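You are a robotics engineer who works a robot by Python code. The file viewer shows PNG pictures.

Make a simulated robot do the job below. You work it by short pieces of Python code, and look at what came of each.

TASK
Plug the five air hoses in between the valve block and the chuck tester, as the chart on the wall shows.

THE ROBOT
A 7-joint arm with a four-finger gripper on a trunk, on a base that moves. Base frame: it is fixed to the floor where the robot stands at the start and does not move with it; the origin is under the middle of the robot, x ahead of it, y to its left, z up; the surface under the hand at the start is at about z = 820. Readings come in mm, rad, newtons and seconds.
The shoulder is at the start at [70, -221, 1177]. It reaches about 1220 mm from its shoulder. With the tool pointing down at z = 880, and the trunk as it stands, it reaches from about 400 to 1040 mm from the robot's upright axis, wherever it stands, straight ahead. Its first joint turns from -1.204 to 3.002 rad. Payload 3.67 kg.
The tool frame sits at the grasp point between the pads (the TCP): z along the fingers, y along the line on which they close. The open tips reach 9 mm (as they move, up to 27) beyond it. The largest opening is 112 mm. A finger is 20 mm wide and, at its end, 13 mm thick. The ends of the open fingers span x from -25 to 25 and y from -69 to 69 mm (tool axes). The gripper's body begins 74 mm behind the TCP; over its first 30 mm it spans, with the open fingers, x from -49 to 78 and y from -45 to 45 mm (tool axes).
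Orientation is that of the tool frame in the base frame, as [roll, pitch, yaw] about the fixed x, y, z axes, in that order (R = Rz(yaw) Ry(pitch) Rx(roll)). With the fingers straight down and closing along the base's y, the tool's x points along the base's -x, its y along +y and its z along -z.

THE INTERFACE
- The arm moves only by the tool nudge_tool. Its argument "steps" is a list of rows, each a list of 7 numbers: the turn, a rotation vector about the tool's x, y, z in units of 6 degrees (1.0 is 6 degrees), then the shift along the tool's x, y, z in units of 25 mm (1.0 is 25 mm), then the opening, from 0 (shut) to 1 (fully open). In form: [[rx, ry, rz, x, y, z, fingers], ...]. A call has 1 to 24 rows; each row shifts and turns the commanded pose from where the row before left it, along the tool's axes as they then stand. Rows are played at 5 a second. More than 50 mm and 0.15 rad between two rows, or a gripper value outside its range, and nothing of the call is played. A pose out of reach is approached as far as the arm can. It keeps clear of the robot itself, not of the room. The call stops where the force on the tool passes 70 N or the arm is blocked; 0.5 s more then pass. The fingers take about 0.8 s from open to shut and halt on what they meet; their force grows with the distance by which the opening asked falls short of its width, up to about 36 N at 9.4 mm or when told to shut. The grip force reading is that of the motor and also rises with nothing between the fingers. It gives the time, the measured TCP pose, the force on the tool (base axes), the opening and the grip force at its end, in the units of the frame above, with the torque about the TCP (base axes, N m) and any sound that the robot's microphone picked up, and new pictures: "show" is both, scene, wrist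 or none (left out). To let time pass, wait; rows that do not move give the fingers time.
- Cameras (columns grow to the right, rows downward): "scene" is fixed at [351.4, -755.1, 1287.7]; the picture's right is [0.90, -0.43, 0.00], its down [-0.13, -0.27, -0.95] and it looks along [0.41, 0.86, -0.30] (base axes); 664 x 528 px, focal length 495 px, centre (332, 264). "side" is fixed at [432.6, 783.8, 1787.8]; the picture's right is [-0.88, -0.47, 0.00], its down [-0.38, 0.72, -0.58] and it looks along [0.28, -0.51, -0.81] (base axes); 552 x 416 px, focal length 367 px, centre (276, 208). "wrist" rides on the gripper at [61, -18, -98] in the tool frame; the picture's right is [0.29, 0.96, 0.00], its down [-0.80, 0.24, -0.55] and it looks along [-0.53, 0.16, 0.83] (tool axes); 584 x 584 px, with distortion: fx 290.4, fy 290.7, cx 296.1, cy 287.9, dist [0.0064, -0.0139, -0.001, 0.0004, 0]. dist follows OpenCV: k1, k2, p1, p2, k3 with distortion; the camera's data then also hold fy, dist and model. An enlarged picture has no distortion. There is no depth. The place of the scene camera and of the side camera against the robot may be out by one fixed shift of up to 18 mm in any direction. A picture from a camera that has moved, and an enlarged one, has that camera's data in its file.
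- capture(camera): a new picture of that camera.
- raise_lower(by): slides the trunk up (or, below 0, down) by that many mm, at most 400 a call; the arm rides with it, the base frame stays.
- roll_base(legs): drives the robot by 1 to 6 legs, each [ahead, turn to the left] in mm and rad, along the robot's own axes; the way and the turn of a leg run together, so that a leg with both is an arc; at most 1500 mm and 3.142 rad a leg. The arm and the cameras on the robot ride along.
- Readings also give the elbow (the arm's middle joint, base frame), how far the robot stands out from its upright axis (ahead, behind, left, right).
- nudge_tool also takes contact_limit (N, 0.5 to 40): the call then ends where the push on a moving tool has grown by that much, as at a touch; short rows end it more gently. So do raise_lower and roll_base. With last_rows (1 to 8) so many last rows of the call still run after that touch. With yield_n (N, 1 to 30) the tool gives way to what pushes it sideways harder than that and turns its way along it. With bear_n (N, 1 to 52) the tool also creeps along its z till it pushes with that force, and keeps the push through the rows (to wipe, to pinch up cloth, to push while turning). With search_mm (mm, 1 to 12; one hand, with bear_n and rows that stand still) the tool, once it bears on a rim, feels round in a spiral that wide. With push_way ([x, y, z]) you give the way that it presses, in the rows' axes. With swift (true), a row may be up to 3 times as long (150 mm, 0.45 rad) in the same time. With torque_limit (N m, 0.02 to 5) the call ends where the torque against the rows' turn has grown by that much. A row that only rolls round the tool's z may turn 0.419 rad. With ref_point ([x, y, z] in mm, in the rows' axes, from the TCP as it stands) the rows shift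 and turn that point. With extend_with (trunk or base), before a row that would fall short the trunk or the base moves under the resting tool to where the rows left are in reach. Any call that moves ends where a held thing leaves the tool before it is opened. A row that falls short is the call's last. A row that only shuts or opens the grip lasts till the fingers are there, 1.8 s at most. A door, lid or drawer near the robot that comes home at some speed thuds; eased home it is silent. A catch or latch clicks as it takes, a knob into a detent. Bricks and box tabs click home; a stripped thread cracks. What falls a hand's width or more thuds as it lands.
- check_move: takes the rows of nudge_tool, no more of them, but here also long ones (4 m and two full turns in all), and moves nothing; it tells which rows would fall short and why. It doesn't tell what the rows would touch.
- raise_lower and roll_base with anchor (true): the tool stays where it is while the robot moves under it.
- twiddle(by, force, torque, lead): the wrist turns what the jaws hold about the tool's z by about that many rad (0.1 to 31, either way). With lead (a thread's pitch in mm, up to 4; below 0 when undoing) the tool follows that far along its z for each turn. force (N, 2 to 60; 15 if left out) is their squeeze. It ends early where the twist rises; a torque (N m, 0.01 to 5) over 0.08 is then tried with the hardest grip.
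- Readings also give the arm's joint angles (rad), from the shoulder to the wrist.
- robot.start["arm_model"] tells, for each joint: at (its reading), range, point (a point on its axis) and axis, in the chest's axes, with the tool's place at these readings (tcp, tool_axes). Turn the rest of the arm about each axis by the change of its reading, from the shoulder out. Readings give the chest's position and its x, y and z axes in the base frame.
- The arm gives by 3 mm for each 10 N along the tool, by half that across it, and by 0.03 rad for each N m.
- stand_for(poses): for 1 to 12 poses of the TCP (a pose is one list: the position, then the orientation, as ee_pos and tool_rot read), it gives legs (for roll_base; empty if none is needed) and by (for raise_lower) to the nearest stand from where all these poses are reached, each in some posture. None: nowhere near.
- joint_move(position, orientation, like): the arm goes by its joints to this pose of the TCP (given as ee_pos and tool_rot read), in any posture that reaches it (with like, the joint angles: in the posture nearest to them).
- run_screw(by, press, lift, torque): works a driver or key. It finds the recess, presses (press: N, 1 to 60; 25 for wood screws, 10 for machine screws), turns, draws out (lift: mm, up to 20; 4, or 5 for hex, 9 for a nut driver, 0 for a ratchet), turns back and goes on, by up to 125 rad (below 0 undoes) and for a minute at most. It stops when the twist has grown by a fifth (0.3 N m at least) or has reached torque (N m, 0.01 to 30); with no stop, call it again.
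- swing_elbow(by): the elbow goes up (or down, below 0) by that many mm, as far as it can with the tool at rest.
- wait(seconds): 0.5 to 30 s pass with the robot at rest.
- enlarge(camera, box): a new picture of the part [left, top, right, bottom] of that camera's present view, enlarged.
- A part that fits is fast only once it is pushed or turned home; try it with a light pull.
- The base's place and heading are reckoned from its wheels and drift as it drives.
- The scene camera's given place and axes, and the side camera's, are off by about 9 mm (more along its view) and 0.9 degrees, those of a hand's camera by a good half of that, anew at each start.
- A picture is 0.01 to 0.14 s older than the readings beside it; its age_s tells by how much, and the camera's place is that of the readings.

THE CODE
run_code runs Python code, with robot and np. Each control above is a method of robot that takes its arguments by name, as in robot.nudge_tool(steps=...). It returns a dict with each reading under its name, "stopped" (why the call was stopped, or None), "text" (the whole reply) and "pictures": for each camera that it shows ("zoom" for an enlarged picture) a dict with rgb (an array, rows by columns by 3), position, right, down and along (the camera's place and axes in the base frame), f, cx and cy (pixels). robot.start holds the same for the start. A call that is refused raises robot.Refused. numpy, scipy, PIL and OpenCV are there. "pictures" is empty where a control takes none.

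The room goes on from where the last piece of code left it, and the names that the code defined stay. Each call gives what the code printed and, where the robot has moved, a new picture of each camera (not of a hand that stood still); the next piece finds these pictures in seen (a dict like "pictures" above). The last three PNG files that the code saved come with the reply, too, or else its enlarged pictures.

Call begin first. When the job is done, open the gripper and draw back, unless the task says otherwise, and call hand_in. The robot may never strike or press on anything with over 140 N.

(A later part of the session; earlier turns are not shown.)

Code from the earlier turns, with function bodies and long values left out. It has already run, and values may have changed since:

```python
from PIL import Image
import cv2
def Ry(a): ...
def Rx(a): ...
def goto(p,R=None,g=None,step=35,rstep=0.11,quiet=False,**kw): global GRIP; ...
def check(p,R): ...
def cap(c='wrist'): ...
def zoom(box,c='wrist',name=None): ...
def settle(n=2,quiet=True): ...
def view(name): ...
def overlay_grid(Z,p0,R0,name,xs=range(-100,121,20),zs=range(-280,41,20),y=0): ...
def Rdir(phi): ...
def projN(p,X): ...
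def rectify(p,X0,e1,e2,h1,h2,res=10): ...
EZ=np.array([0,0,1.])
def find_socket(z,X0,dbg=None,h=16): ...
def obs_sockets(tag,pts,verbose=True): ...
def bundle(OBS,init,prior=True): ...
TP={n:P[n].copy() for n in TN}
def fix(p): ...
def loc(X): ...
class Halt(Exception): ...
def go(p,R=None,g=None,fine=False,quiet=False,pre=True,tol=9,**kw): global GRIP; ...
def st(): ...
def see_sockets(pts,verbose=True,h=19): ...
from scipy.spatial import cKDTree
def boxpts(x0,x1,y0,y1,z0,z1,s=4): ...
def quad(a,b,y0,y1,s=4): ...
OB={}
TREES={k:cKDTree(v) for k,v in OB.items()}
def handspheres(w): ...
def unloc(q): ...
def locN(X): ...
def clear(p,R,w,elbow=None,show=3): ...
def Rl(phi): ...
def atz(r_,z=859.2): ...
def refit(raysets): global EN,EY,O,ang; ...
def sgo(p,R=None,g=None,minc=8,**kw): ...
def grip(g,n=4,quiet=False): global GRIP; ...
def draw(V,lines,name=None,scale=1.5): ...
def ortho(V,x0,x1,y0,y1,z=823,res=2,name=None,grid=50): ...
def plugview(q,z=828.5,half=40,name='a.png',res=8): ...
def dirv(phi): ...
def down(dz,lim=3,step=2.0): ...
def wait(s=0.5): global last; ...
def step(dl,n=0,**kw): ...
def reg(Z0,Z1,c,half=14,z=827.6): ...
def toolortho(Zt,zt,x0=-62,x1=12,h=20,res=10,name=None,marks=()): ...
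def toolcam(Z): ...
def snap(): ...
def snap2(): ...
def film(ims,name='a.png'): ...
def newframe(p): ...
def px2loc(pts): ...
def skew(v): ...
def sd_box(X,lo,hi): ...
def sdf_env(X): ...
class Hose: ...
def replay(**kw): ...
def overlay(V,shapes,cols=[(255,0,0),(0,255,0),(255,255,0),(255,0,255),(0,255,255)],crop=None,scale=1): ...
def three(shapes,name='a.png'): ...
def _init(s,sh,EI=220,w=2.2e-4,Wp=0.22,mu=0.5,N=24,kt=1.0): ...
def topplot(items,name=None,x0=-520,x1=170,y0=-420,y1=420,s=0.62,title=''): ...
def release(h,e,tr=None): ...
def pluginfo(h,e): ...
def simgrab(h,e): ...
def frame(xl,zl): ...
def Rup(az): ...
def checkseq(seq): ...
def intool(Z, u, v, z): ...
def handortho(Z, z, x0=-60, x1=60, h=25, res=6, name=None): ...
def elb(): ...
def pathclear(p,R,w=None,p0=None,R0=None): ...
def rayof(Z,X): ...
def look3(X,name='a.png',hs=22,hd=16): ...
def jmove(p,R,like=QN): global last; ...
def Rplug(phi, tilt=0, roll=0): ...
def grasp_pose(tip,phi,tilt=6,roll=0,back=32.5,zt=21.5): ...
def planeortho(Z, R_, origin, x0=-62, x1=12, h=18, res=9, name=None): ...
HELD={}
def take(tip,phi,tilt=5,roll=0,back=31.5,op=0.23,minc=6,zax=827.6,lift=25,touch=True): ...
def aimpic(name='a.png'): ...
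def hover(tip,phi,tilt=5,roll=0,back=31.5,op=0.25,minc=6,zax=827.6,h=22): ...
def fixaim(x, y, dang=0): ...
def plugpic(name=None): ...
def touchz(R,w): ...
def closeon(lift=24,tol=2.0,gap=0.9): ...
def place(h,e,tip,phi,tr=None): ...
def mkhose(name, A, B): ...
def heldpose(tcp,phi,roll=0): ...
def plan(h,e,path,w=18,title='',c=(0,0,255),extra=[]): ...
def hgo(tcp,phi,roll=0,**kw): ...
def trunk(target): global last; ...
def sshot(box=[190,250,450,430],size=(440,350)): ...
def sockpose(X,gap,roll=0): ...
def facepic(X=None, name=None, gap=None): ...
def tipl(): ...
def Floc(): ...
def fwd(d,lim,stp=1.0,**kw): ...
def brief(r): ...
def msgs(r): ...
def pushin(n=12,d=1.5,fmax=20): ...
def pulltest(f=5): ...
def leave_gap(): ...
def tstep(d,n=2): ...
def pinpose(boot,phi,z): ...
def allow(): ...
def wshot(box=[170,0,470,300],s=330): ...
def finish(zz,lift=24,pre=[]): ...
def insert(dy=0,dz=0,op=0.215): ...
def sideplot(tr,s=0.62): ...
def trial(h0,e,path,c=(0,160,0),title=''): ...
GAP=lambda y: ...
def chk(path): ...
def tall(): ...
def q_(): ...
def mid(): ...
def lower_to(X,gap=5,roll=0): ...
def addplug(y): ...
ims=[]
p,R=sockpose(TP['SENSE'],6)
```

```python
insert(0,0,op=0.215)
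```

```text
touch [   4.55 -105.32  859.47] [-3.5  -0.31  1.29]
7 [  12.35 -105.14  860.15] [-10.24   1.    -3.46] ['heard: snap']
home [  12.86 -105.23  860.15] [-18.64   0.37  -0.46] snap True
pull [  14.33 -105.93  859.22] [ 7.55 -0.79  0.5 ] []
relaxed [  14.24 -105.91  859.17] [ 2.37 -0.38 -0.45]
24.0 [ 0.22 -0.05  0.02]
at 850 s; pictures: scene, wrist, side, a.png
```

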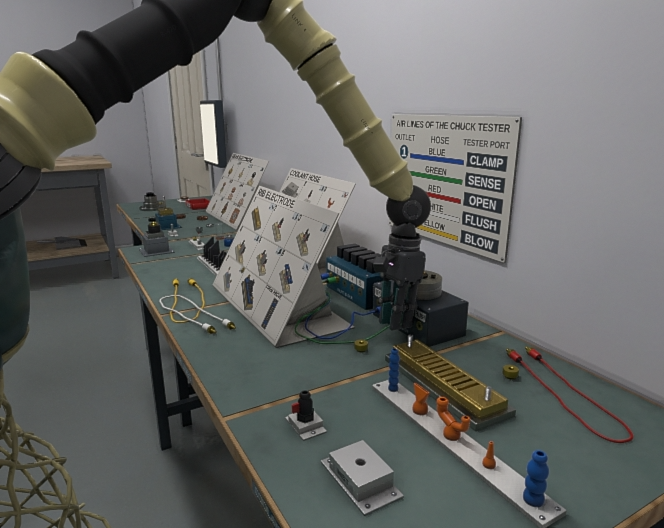

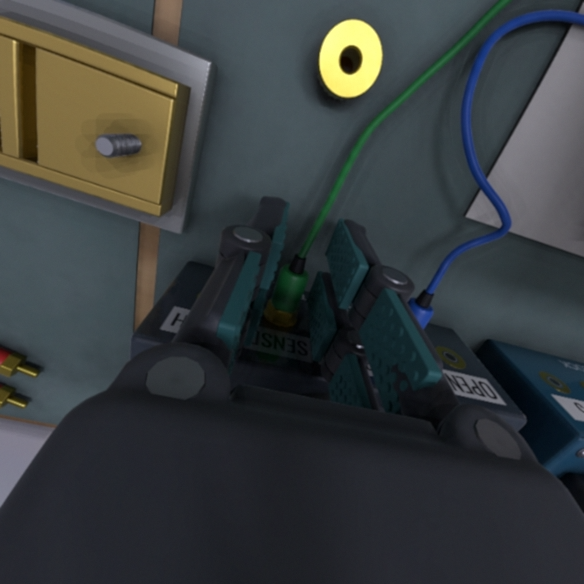

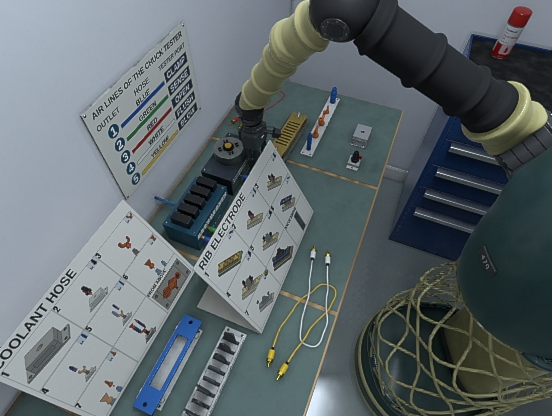

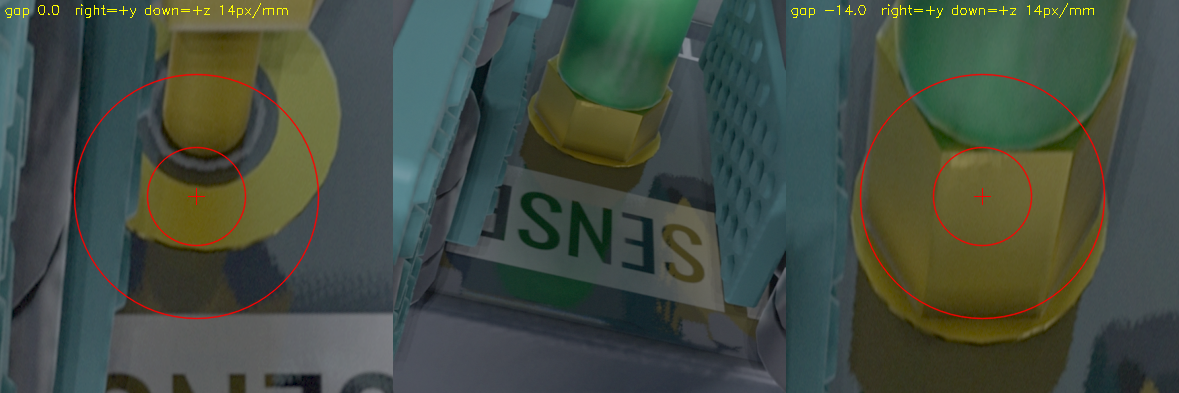

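```python
step((-3,0,14),0); step((-10,0,14),1); sgo(unloc((-70,-100,980)),Rplug(10,0))
addplug(-105)
print(checkseq([(unloc((0,-220,1020)),Rplug(50,0)),(unloc((120,-320,1000)),Rplug(85,0))]))
Image.fromarray(zoom([480,320,660,470],'scene')['rgb']).save('a.png')
```

```text
pos [844.   35.  975.4] loc [ -69.45 -100.58  975.4 ] xdir -166.0 z [-0.  0. -1.] F [-0.16, -0.08, -0.08] w 24.0 gf 0.1 q [ 2.4   0.09 -0.53  1.93  0.54 -0.59 -0.63]
    path clearance (22.9, 'fingers', 'tester', 0.14) now [(46.5, 'body', 'board')]
(4, 'every row is in reach')
at 852 s; pictures: scene, wrist, side, a.png
```

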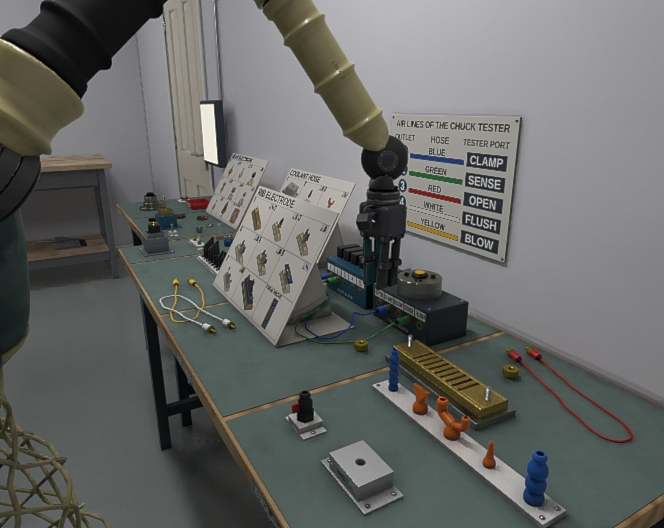

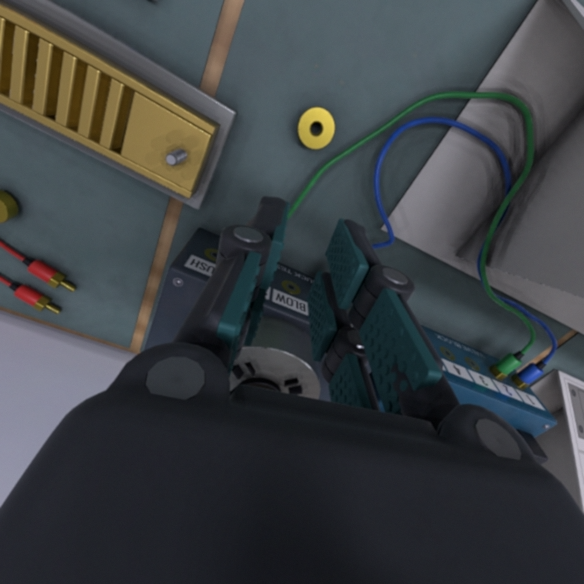

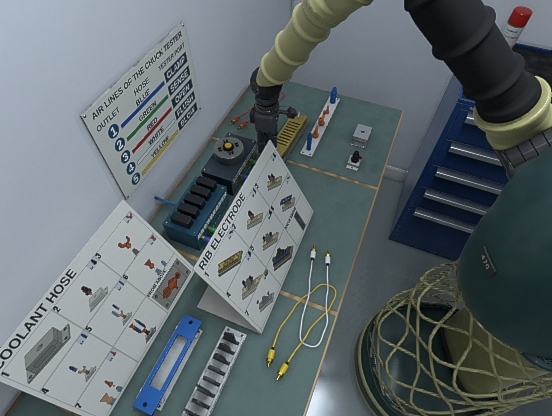

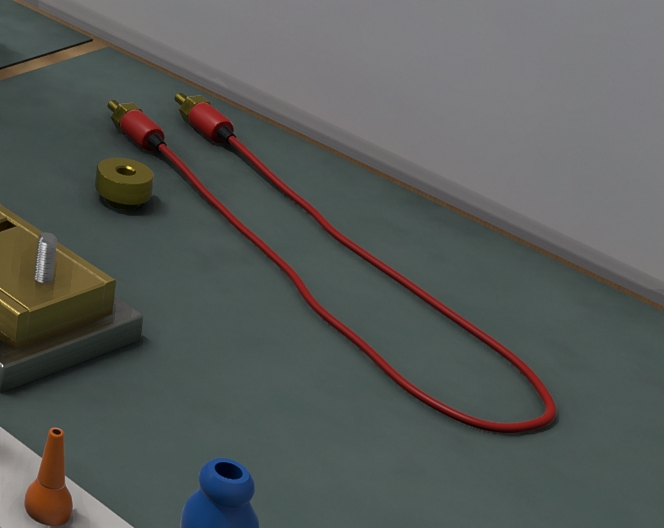

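```python
grip(0.7,4,quiet=True)
sgo(unloc((-10,-220,1020)),Rplug(50,0),step=25)
sgo(unloc((90,-320,1010)),Rplug(85,0),step=25);elb()
V=fix(cap());ortho(V,-120,280,-620,-150,z=823,res=2,name='a.png');
```

```text
pos [ 914.3  -82.4 1023. ] loc [  -8.38 -223.03 1023.  ] xdir -125.5 z [-0.  0. -1.] F [-0.03, 0.02, -0.03] w 78.0 gf 0.0 q [ 2.48  0.33 -0.58  1.73  0.19 -0.7  -1.2 ]
    path clearance (58.4, 'body', 'board', 0.08) now [(110.6, 'fingers', 'tester')]
pos [1017.9 -166.4 1012.2] loc [  88.46 -314.74 1012.2 ] xdir -90.4 z [ 0.01 -0.01 -1.  ] F [-0.17, -0.31, 0.25] w 78.0 gf 0.1 q [ 2.41  0.57 -0.48  1.38 -0.07 -0.86 -1.71]
    path clearance (109.9, 'fingers', 'tester', 0.08) now [(157.0, 'fingers', 'elec')]
elbow [-291.8  -224.17 1517.2 ] [(157.0, 'fingers', 'elec'), (157.6, 'fingers', 'tester')] trunk [-670.0, 170.0]
at 859 s; pictures: scene, wrist, side, a.png
```

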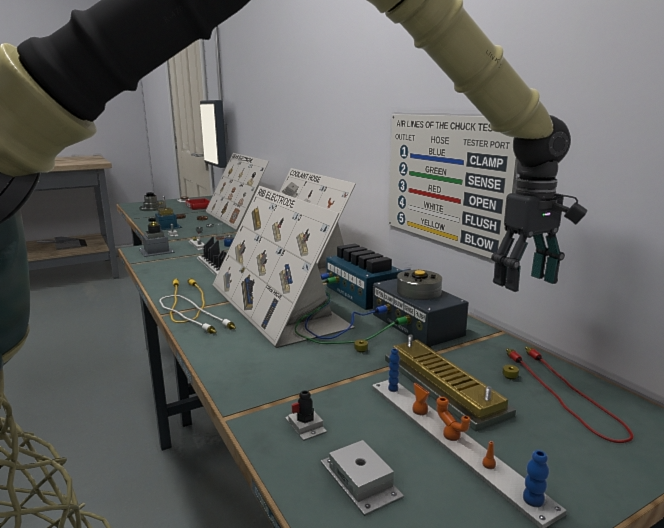

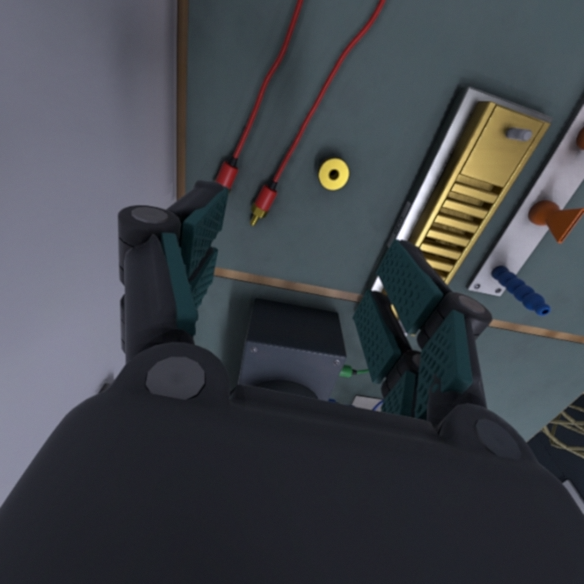

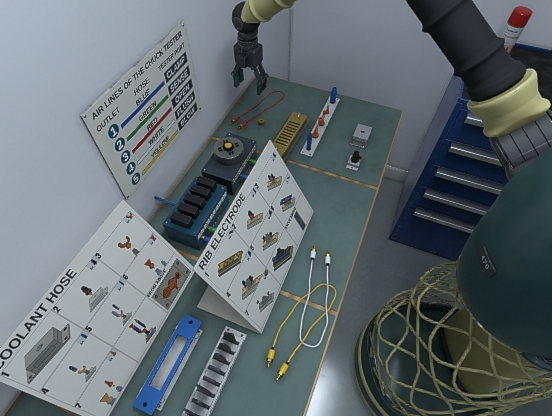

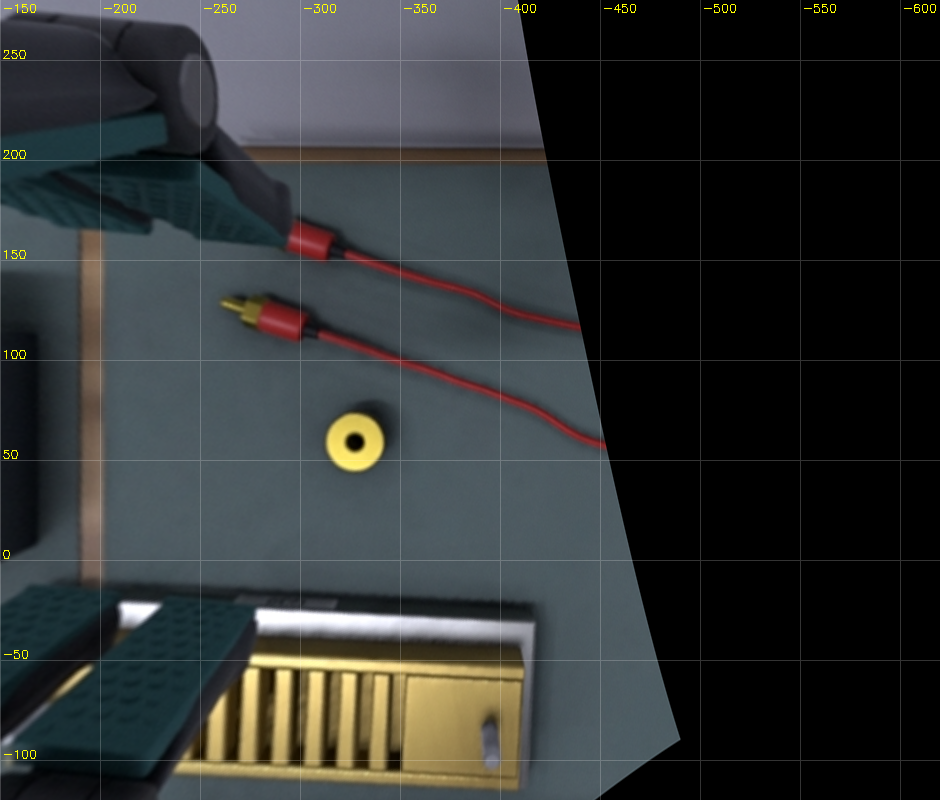

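```python
OB['wall']=np.array([[208,y,z] for y in np.arange(-700,700,10) for z in np.arange(820,1900,10)],float);TREES['wall']=cKDTree(OB['wall'])
OB['nut2']=boxpts(46,74,-342,-314,820,834);TREES['nut2']=cKDTree(OB['nut2'])
hover((128,-260),73,tilt=5,h=24);elb()
```

```text
pos [1043.1 -155.4  873.2] loc [ 114.43 -305.71  873.2 ] xdir -102.7 z [-0.03 -0.08 -1.  ] F [0.38, 0.01, 0.44] w 27.9 gf 0.2 q [ 2.1   0.56 -0.41  1.25  0.02 -0.78 -1.5 ]
    path clearance (20.2, 'fingers', 'nut2', 1.0) now [(19.0, 'fingers', 'nut2')]
at grasp (8.7, 'fingers', 'nut2', 1.0)
elbow [-223.99 -181.05 1414.1 ] [(19.0, 'fingers', 'nut2'), (39.8, 'body', 'wall')] trunk [-670.0, 170.0]
at 863 s; pictures: scene, wrist, side, a.png
```

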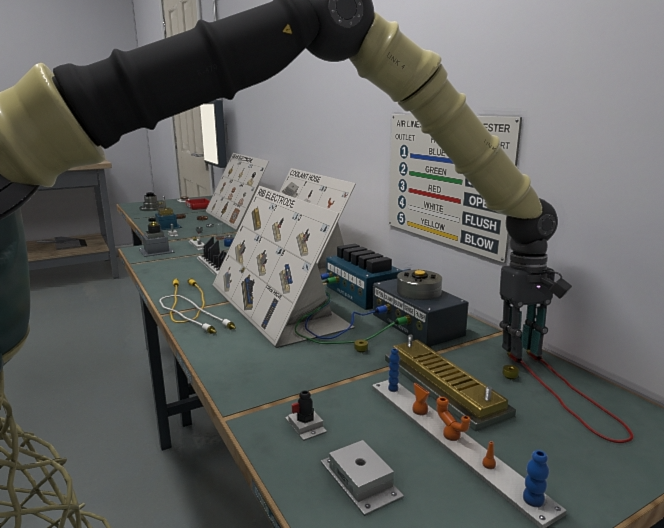

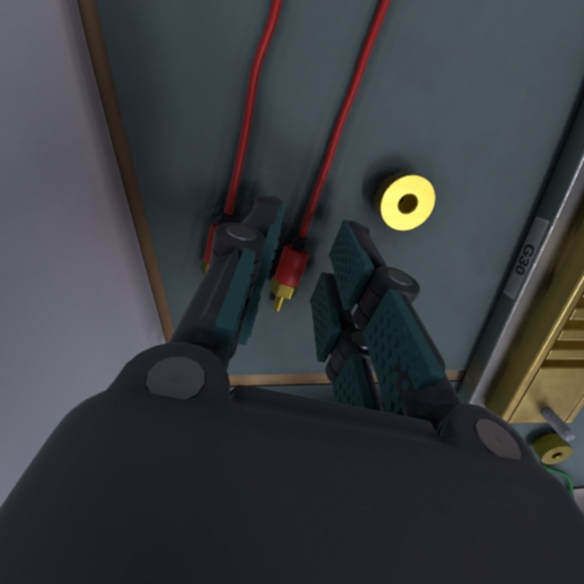

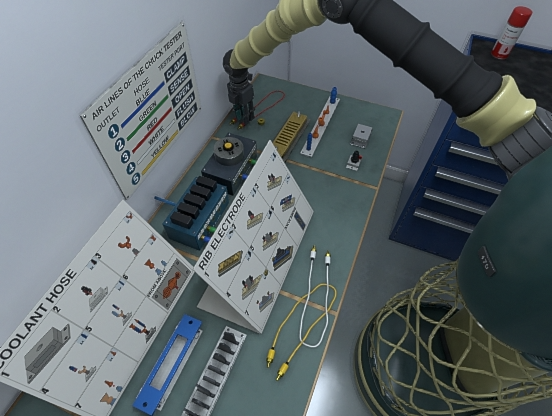

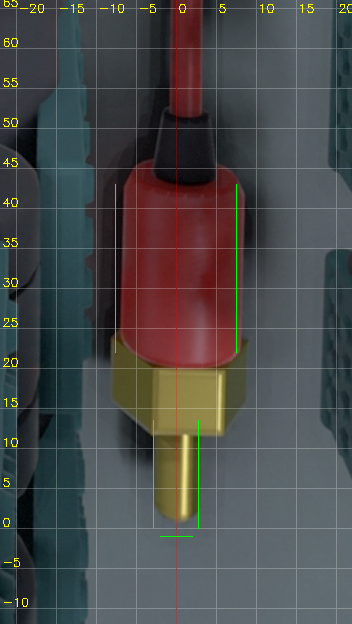

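```python
fixaim(1.6,0.3,1.2)
closeon()
```

```text
t 868.8 F [-0.9, 0.0, 0.1] ['stopped in row 17: the force on the tool changed by as much as was asked; the commanded pose now lies on the r']
touch z 849.4 planned 850.0 [-0.9, 0.0, 0.1]
pos [1041.8 -155.5  849.3] loc [ 113.13 -305.71  849.3 ] xdir -103.6 z [-0.02 -0.08 -1.  ] F [0.17, -0.06, 0.22] w 17.6 gf 35.5 q [ 2.07  0.56 -0.39  1.24  0.02 -0.75 -1.48]
pos [1042.5 -157.1  875.5] loc [ 113.71 -307.36  875.5 ] xdir -103.6 z [-0.02 -0.08 -1.  ] F [-0.08, -0.24, -0.43] w 17.6 gf 36.1 q [ 2.11  0.56 -0.41  1.26  0.01 -0.78 -1.48]
tip in tool [-46.37   1.3   18.59]
at 874 s; pictures: scene, wrist, side, a.png
```

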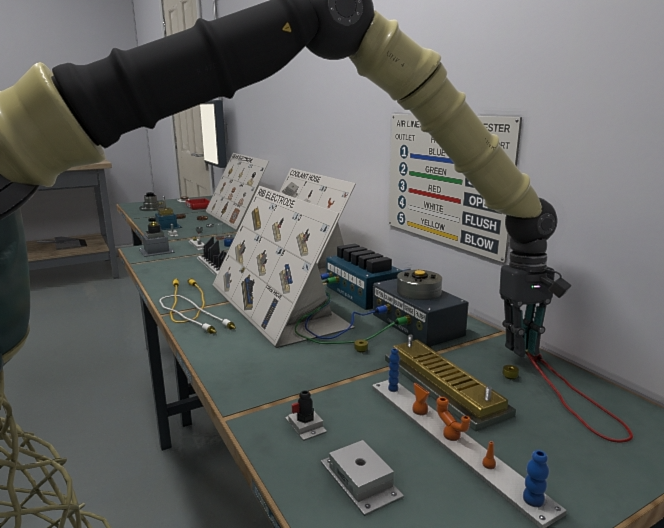

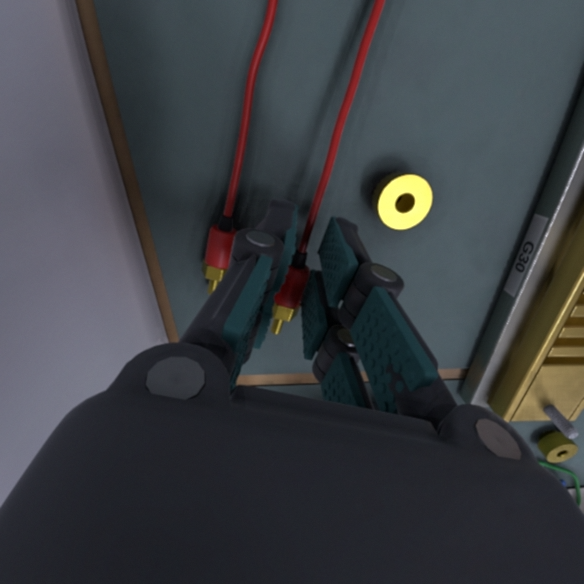

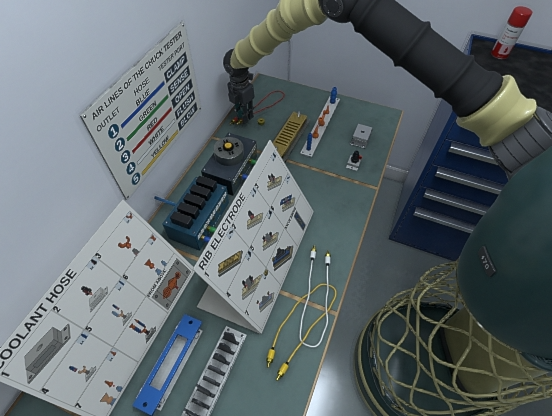

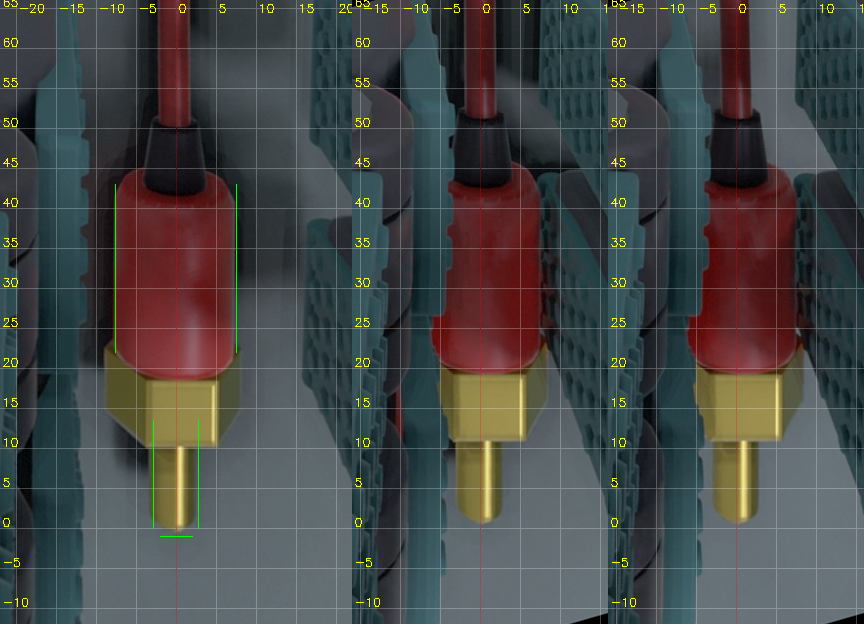

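```python
HELD['o']=HELD['o']+1.5*HELD['B'][:,0]
path=[((115,-345,1000),73),((120,-365,1150),73),((125,-345,1300),73),((125,-325,1420),73),((120,-310,1500),73)]
print(chk(path))
hgo(*path[0],quiet=True)
trunk(20);st();elb()
print(chk(path[1:]))
```

```text
(5, 'every row is in reach')
pos [1046.6 -195.8  998.1] loc [ 114.82 -346.26  998.1 ] xdir -103.1 z [-0.03 -0.08 -1.  ] F [-0.06, -0.11, -0.43] w 17.6 gf 35.7 q [ 2.06  0.62 -0.4   1.2   0.01 -0.78 -1.53]
elbow [-218.27 -207.07 1537.7 ] [(38.9, 'body', 'wall'), (39.7, 'wrist', 'wall')] trunk [-820.0, 20.0]
(4, 'every row is in reach')
at 881 s; pictures: scene, wrist, side
```

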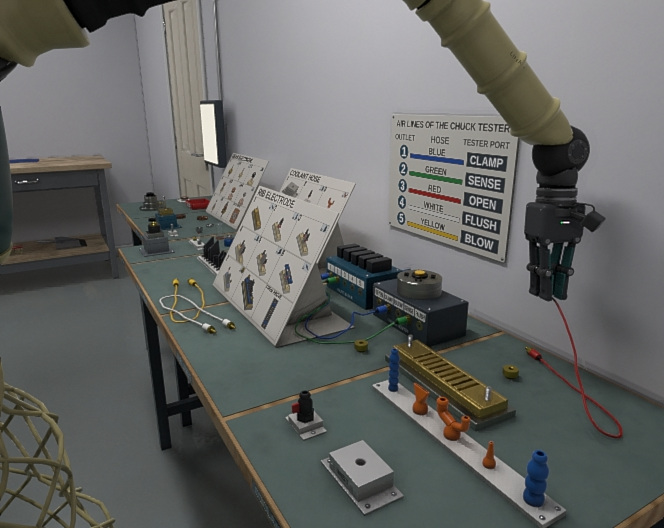

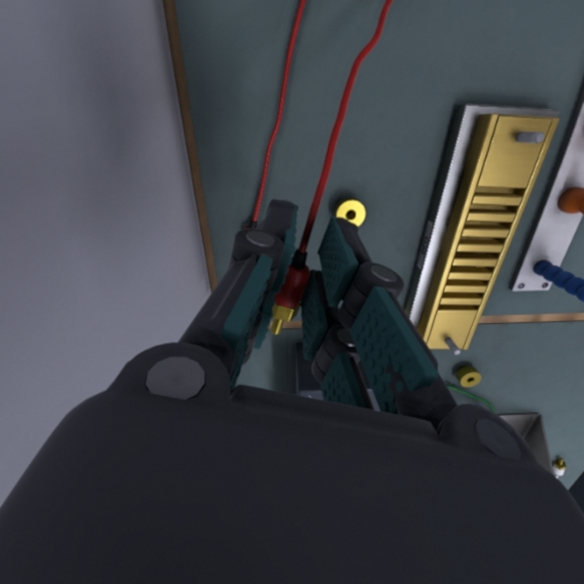

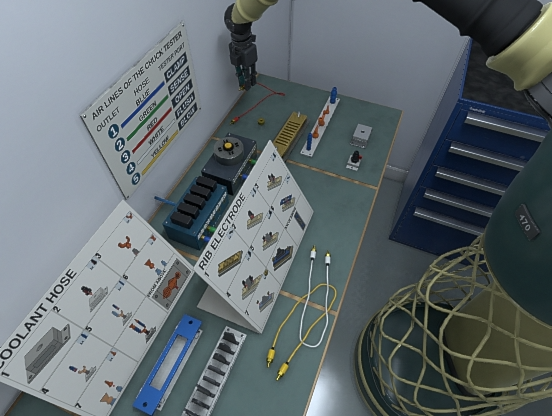

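```python
def rshot(): return cv2.resize(zoom([424,60,664,460],'scene')['rgb'],(300,420),interpolation=cv2.INTER_AREA)
ims=[]
for w in [((120,-365,1120),73),((122,-360,1220),73),((125,-345,1300),73)]:
    hgo(*w,quiet=True);ims.append(rshot())
st();elb()
Image.fromarray(np.hstack(ims)).save('a.png')
```

```text
pos [1057.4 -195.5 1297.6] loc [ 125.61 -346.79 1297.6 ] xdir -102.6 z [-0.02 -0.09 -1.  ] F [-0.16, -0.24, -0.27] w 17.6 gf 35.9 q [ 2.42  0.5  -0.57  1.16 -0.04 -1.14 -1.53]
elbow [-300.01 -193.95 1688.9 ] [(29.1, 'body', 'wall'), (30.1, 'wrist', 'wall')] trunk [-820.0, 20.0]
at 890 s; pictures: scene, wrist, side, a.png
```

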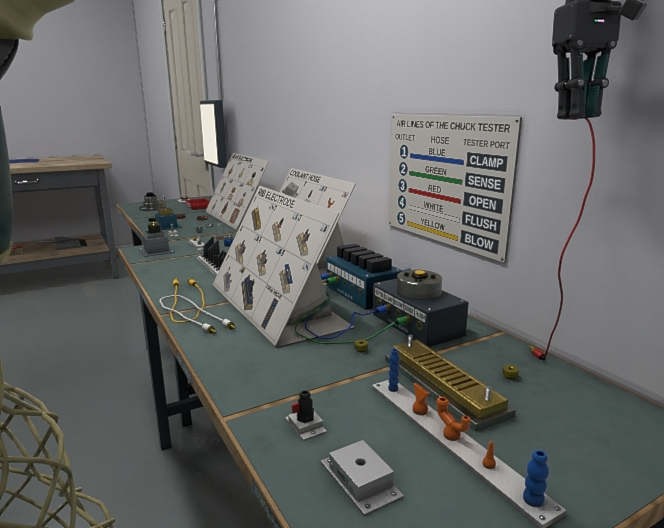

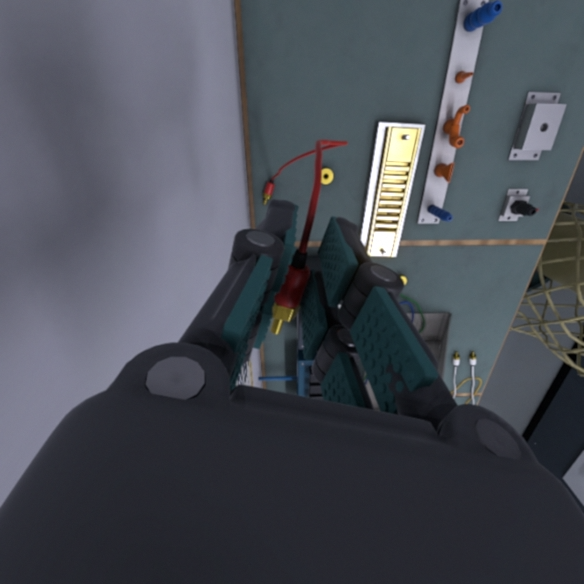

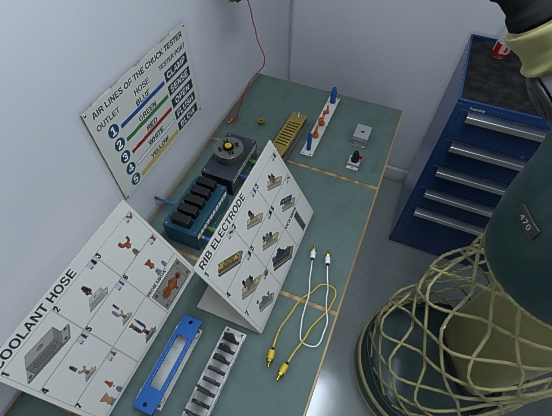

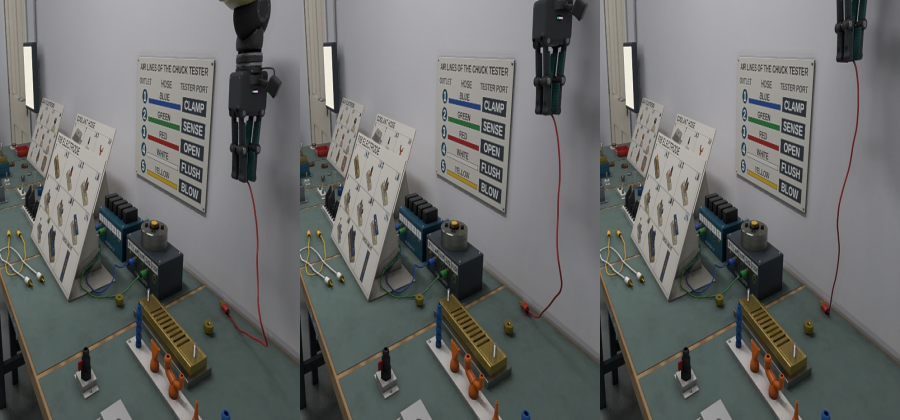

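```python
ims=[]
for w in [((128,-290,1330),73),((128,-280,1400),73),((122,-275,1490),73)]:
    hgo(*w,quiet=True,step=6);ims.append(rshot())
wait(2);ims.append(rshot())
st();elb()
Image.fromarray(np.hstack(ims)).save('a.png')
```

```text
pos [1050.3 -124.4 1489. ] loc [ 123.99 -275.36 1489.  ] xdir -102.6 z [-0.02 -0.09 -1.  ] F [-0.03, 0.12, -0.4] w 17.6 gf 35.7 q [ 2.53  0.38 -0.57  1.01 -0.04 -1.44 -1.48]
elbow [-339.45 -151.29 1741.6 ] [(31.0, 'body', 'wall'), (32.3, 'wrist', 'wall')] trunk [-820.0, 20.0]
at 903 s; pictures: scene, wrist, side, a.png
```

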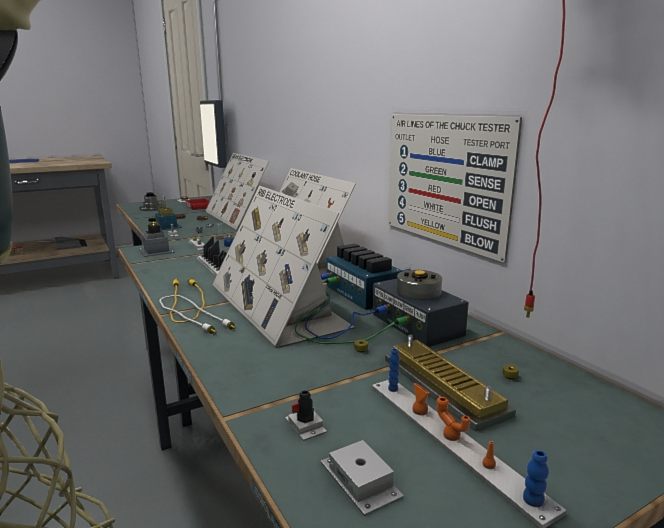

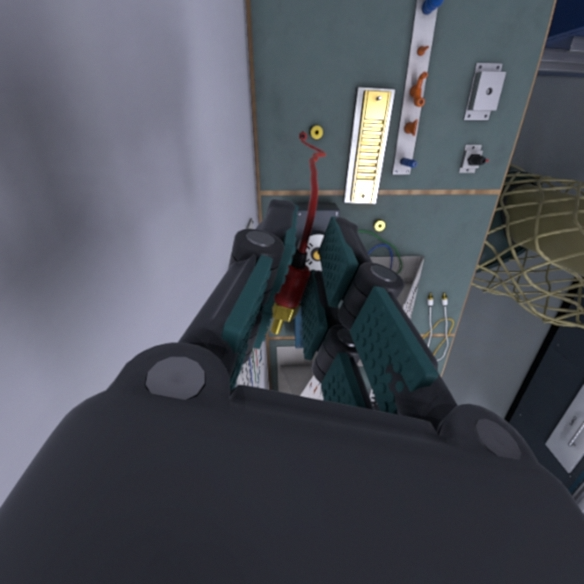

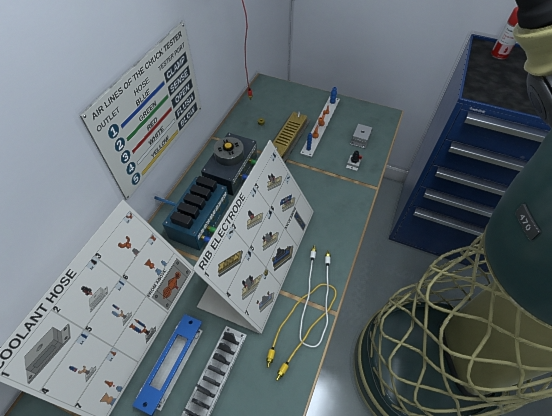

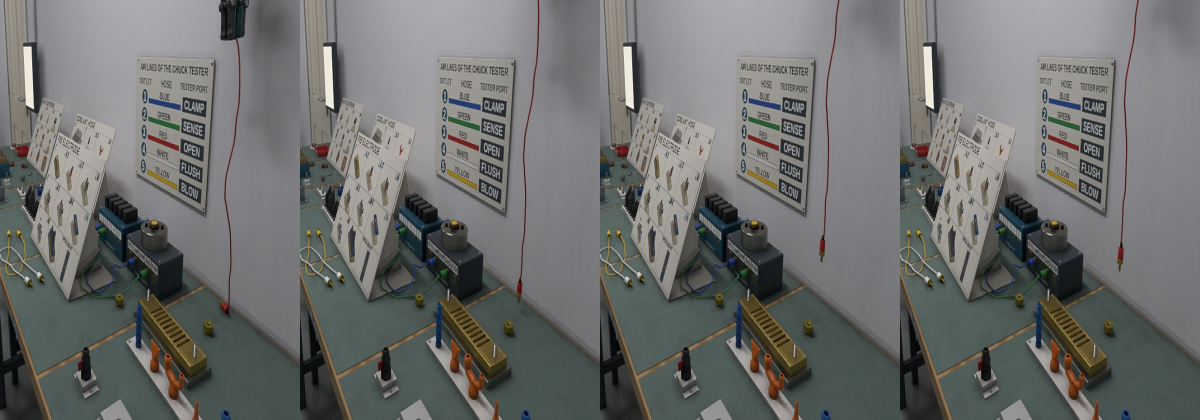

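```python
path=[((60,-225,1510),60),((-80,-200,1510),40),((-192,-205,1490),25),((-192,-228,1430),25)]
print(chk(path))
ims=[]
for w in path[:3]:
    hgo(*w,quiet=True,step=10);ims.append(tall())
wait(3);ims.append(tall())
st();elb()
Image.fromarray(np.hstack(ims)).save('a.png')
```

```text
(4, 'every row is in reach')
pos [ 729.1  -78.  1490.5] loc [-192.69 -204.42 1490.5 ] xdir -150.5 z [-0.08 -0.05 -1.  ] F [-0.11, -0.06, -0.36] w 17.6 gf 36.0 q [ 2.84 -0.17 -0.91  1.92  0.29 -1.24 -0.96]
elbow [-571.19   35.36 1857.6 ] [(336.6, 'wrist', 'wall'), (339.1, 'body', 'wall')] trunk [-820.0, 20.0]
at 921 s; pictures: scene, wrist, side, a.png
```

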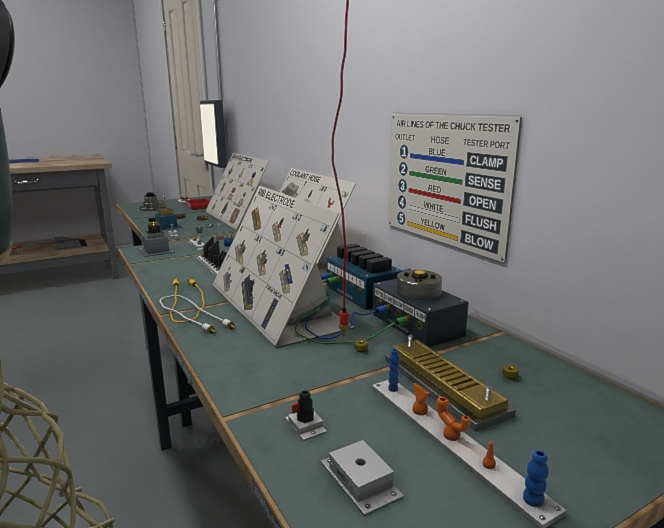

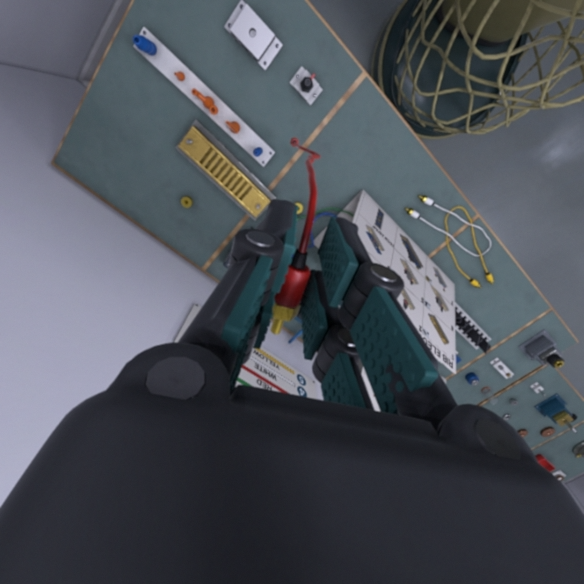

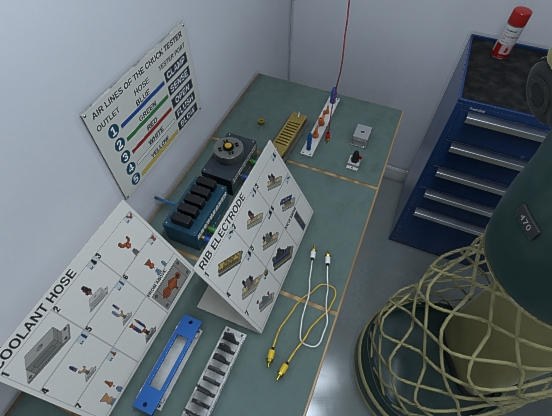

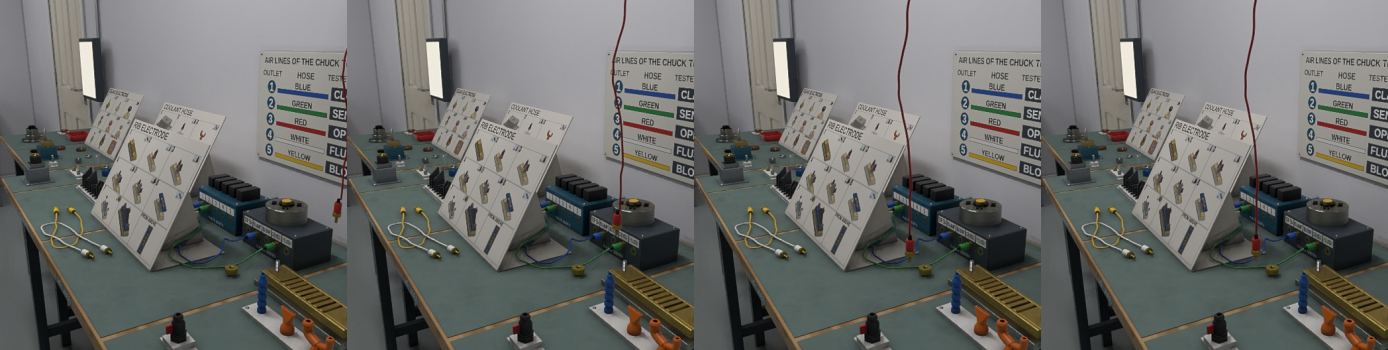

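```python
path=[((-192,-222,1400),25),((-197,-215,1378),25),((-232,-172,1345),25),((-258,-135,1290),25),((-265,-122,1190),25)]
print(chk(path))
ims=[]
for w in path:
    hgo(*w,quiet=True,step=7);ims.append(tall())
st();elb()
Image.fromarray(np.hstack(ims[1:])).save('a.png')
```

```text
(5, 'every row is in reach')
pos [ 653.    -1.3 1188.1] loc [-262.68 -122.1  1188.1 ] xdir -150.5 z [-0.07 -0.04 -1.  ] F [-0.29, 0.32, -0.23] w 17.6 gf 35.9 q [ 2.65 -0.05 -0.6   2.35  0.55 -0.54 -1.01]
elbow [-461.     32.39 1814.1 ] [(168.5, 'fingers', 'board'), (213.8, 'body', 'board')] trunk [-820.0, 20.0]
at 936 s; pictures: scene, wrist, side, a.png
```

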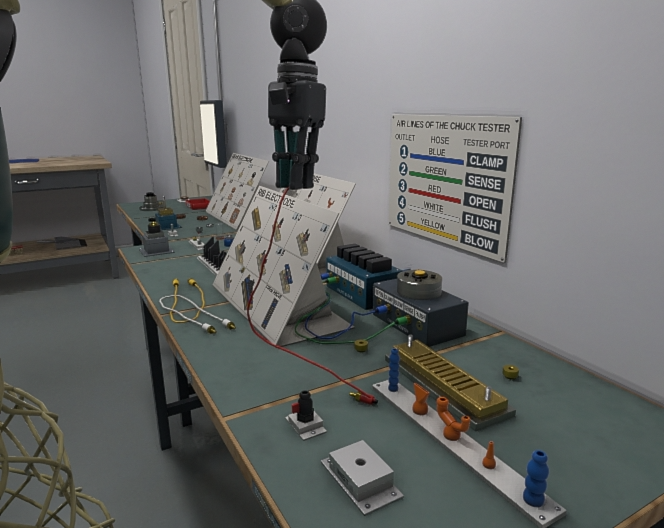

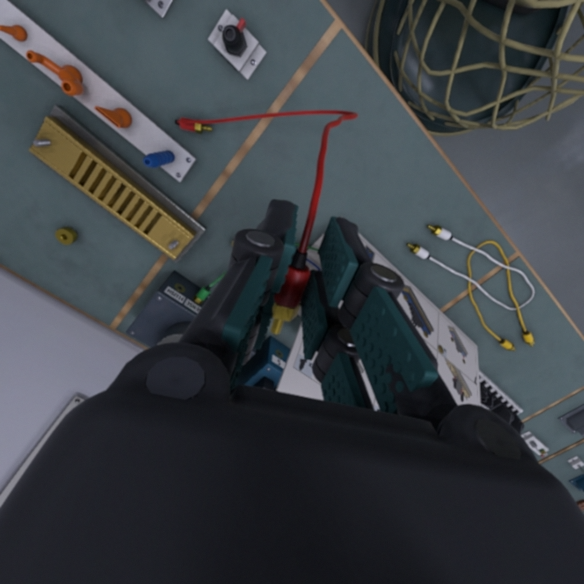

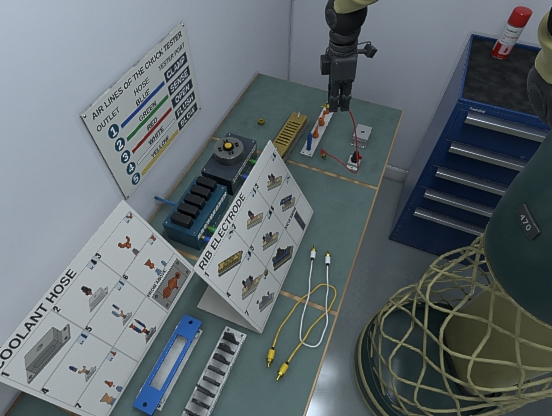

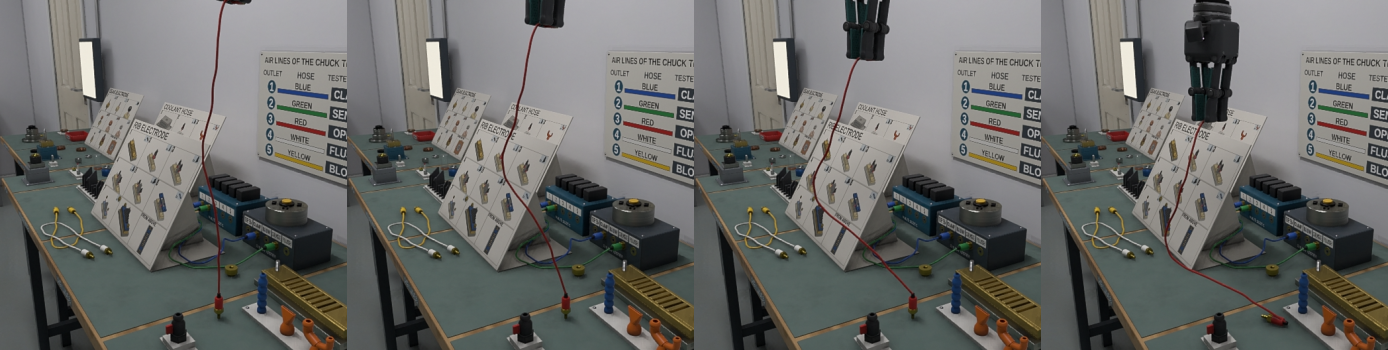

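```python
path=[((-215,-215,1290),25),((-192,-255,1370),25),((-195,-270,1425),25),((-197,-298,1425),25)]
print(chk(path))
ims=[]
for w in path:
    hgo(*w,quiet=True,step=7);ims.append(tall())
wait(3);ims.append(tall())
st();elb()
Image.fromarray(np.hstack(ims[1:])).save('a.png')
```

```text
(4, 'every row is in reach')
pos [ 732.4 -171.1 1424.6] loc [-196.55 -297.5  1424.6 ] xdir -150.9 z [-0.07 -0.05 -1.  ] F [-0.21, 0.01, -0.43] w 17.6 gf 35.8 q [ 2.76 -0.05 -1.03  1.96  0.31 -1.09 -1.12]
elbow [-513.32   -6.31 1847.6 ] [(342.3, 'wrist', 'wall'), (343.9, 'body', 'wall')] trunk [-820.0, 20.0]
at 953 s; pictures: scene, wrist, side, a.png
```

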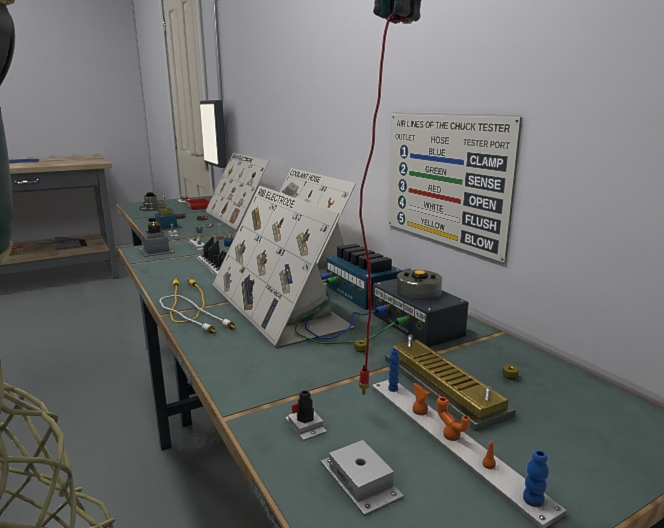

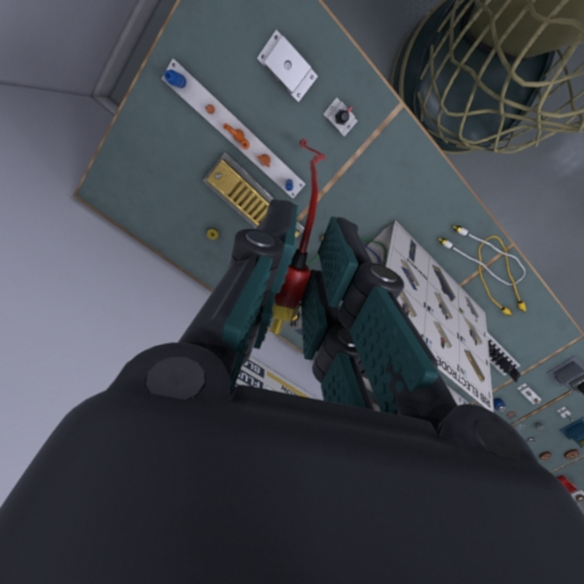

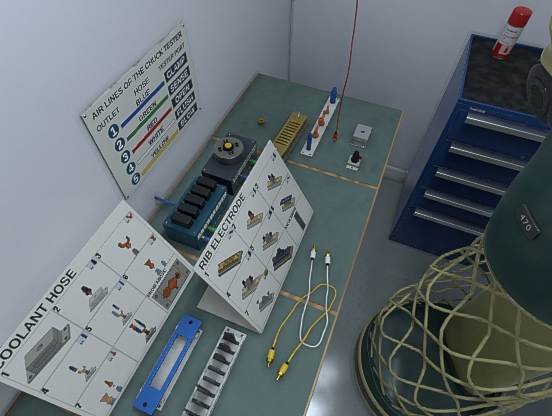

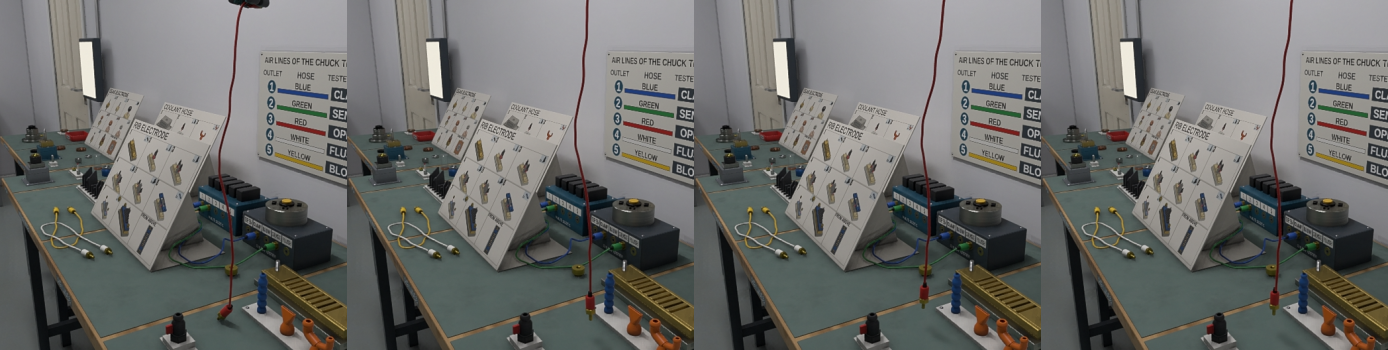

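```python
path=[((-200,-298,1390),25),((-207,-200,1380),25),((-212,-110,1360),25),((-205,-70,1325),30),((-150,-65,1275),45)]
print(chk(path))
ims=[]
for w in path:
    hgo(*w,quiet=True,step=8);ims.append(tall())
st();elb()
Image.fromarray(np.hstack(ims[1:])).save('a.png')
```

```text
(5, 'every row is in reach')
pos [ 760.    63.6 1276.1] loc [-151.01  -65.61 1276.1 ] xdir -130.7 z [-0.06 -0.06 -1.  ] F [-0.21, -0.35, 0.03] w 17.6 gf 35.4 q [ 2.66 -0.11 -0.55  2.06  0.38 -0.81 -1.06]
elbow [-478.09   56.57 1821.5 ] [(165.5, 'fingers', 'board'), (243.7, 'fingers', 'gusset')] trunk [-820.0, 20.0]
at 972 s; pictures: scene, wrist, side, a.png
```

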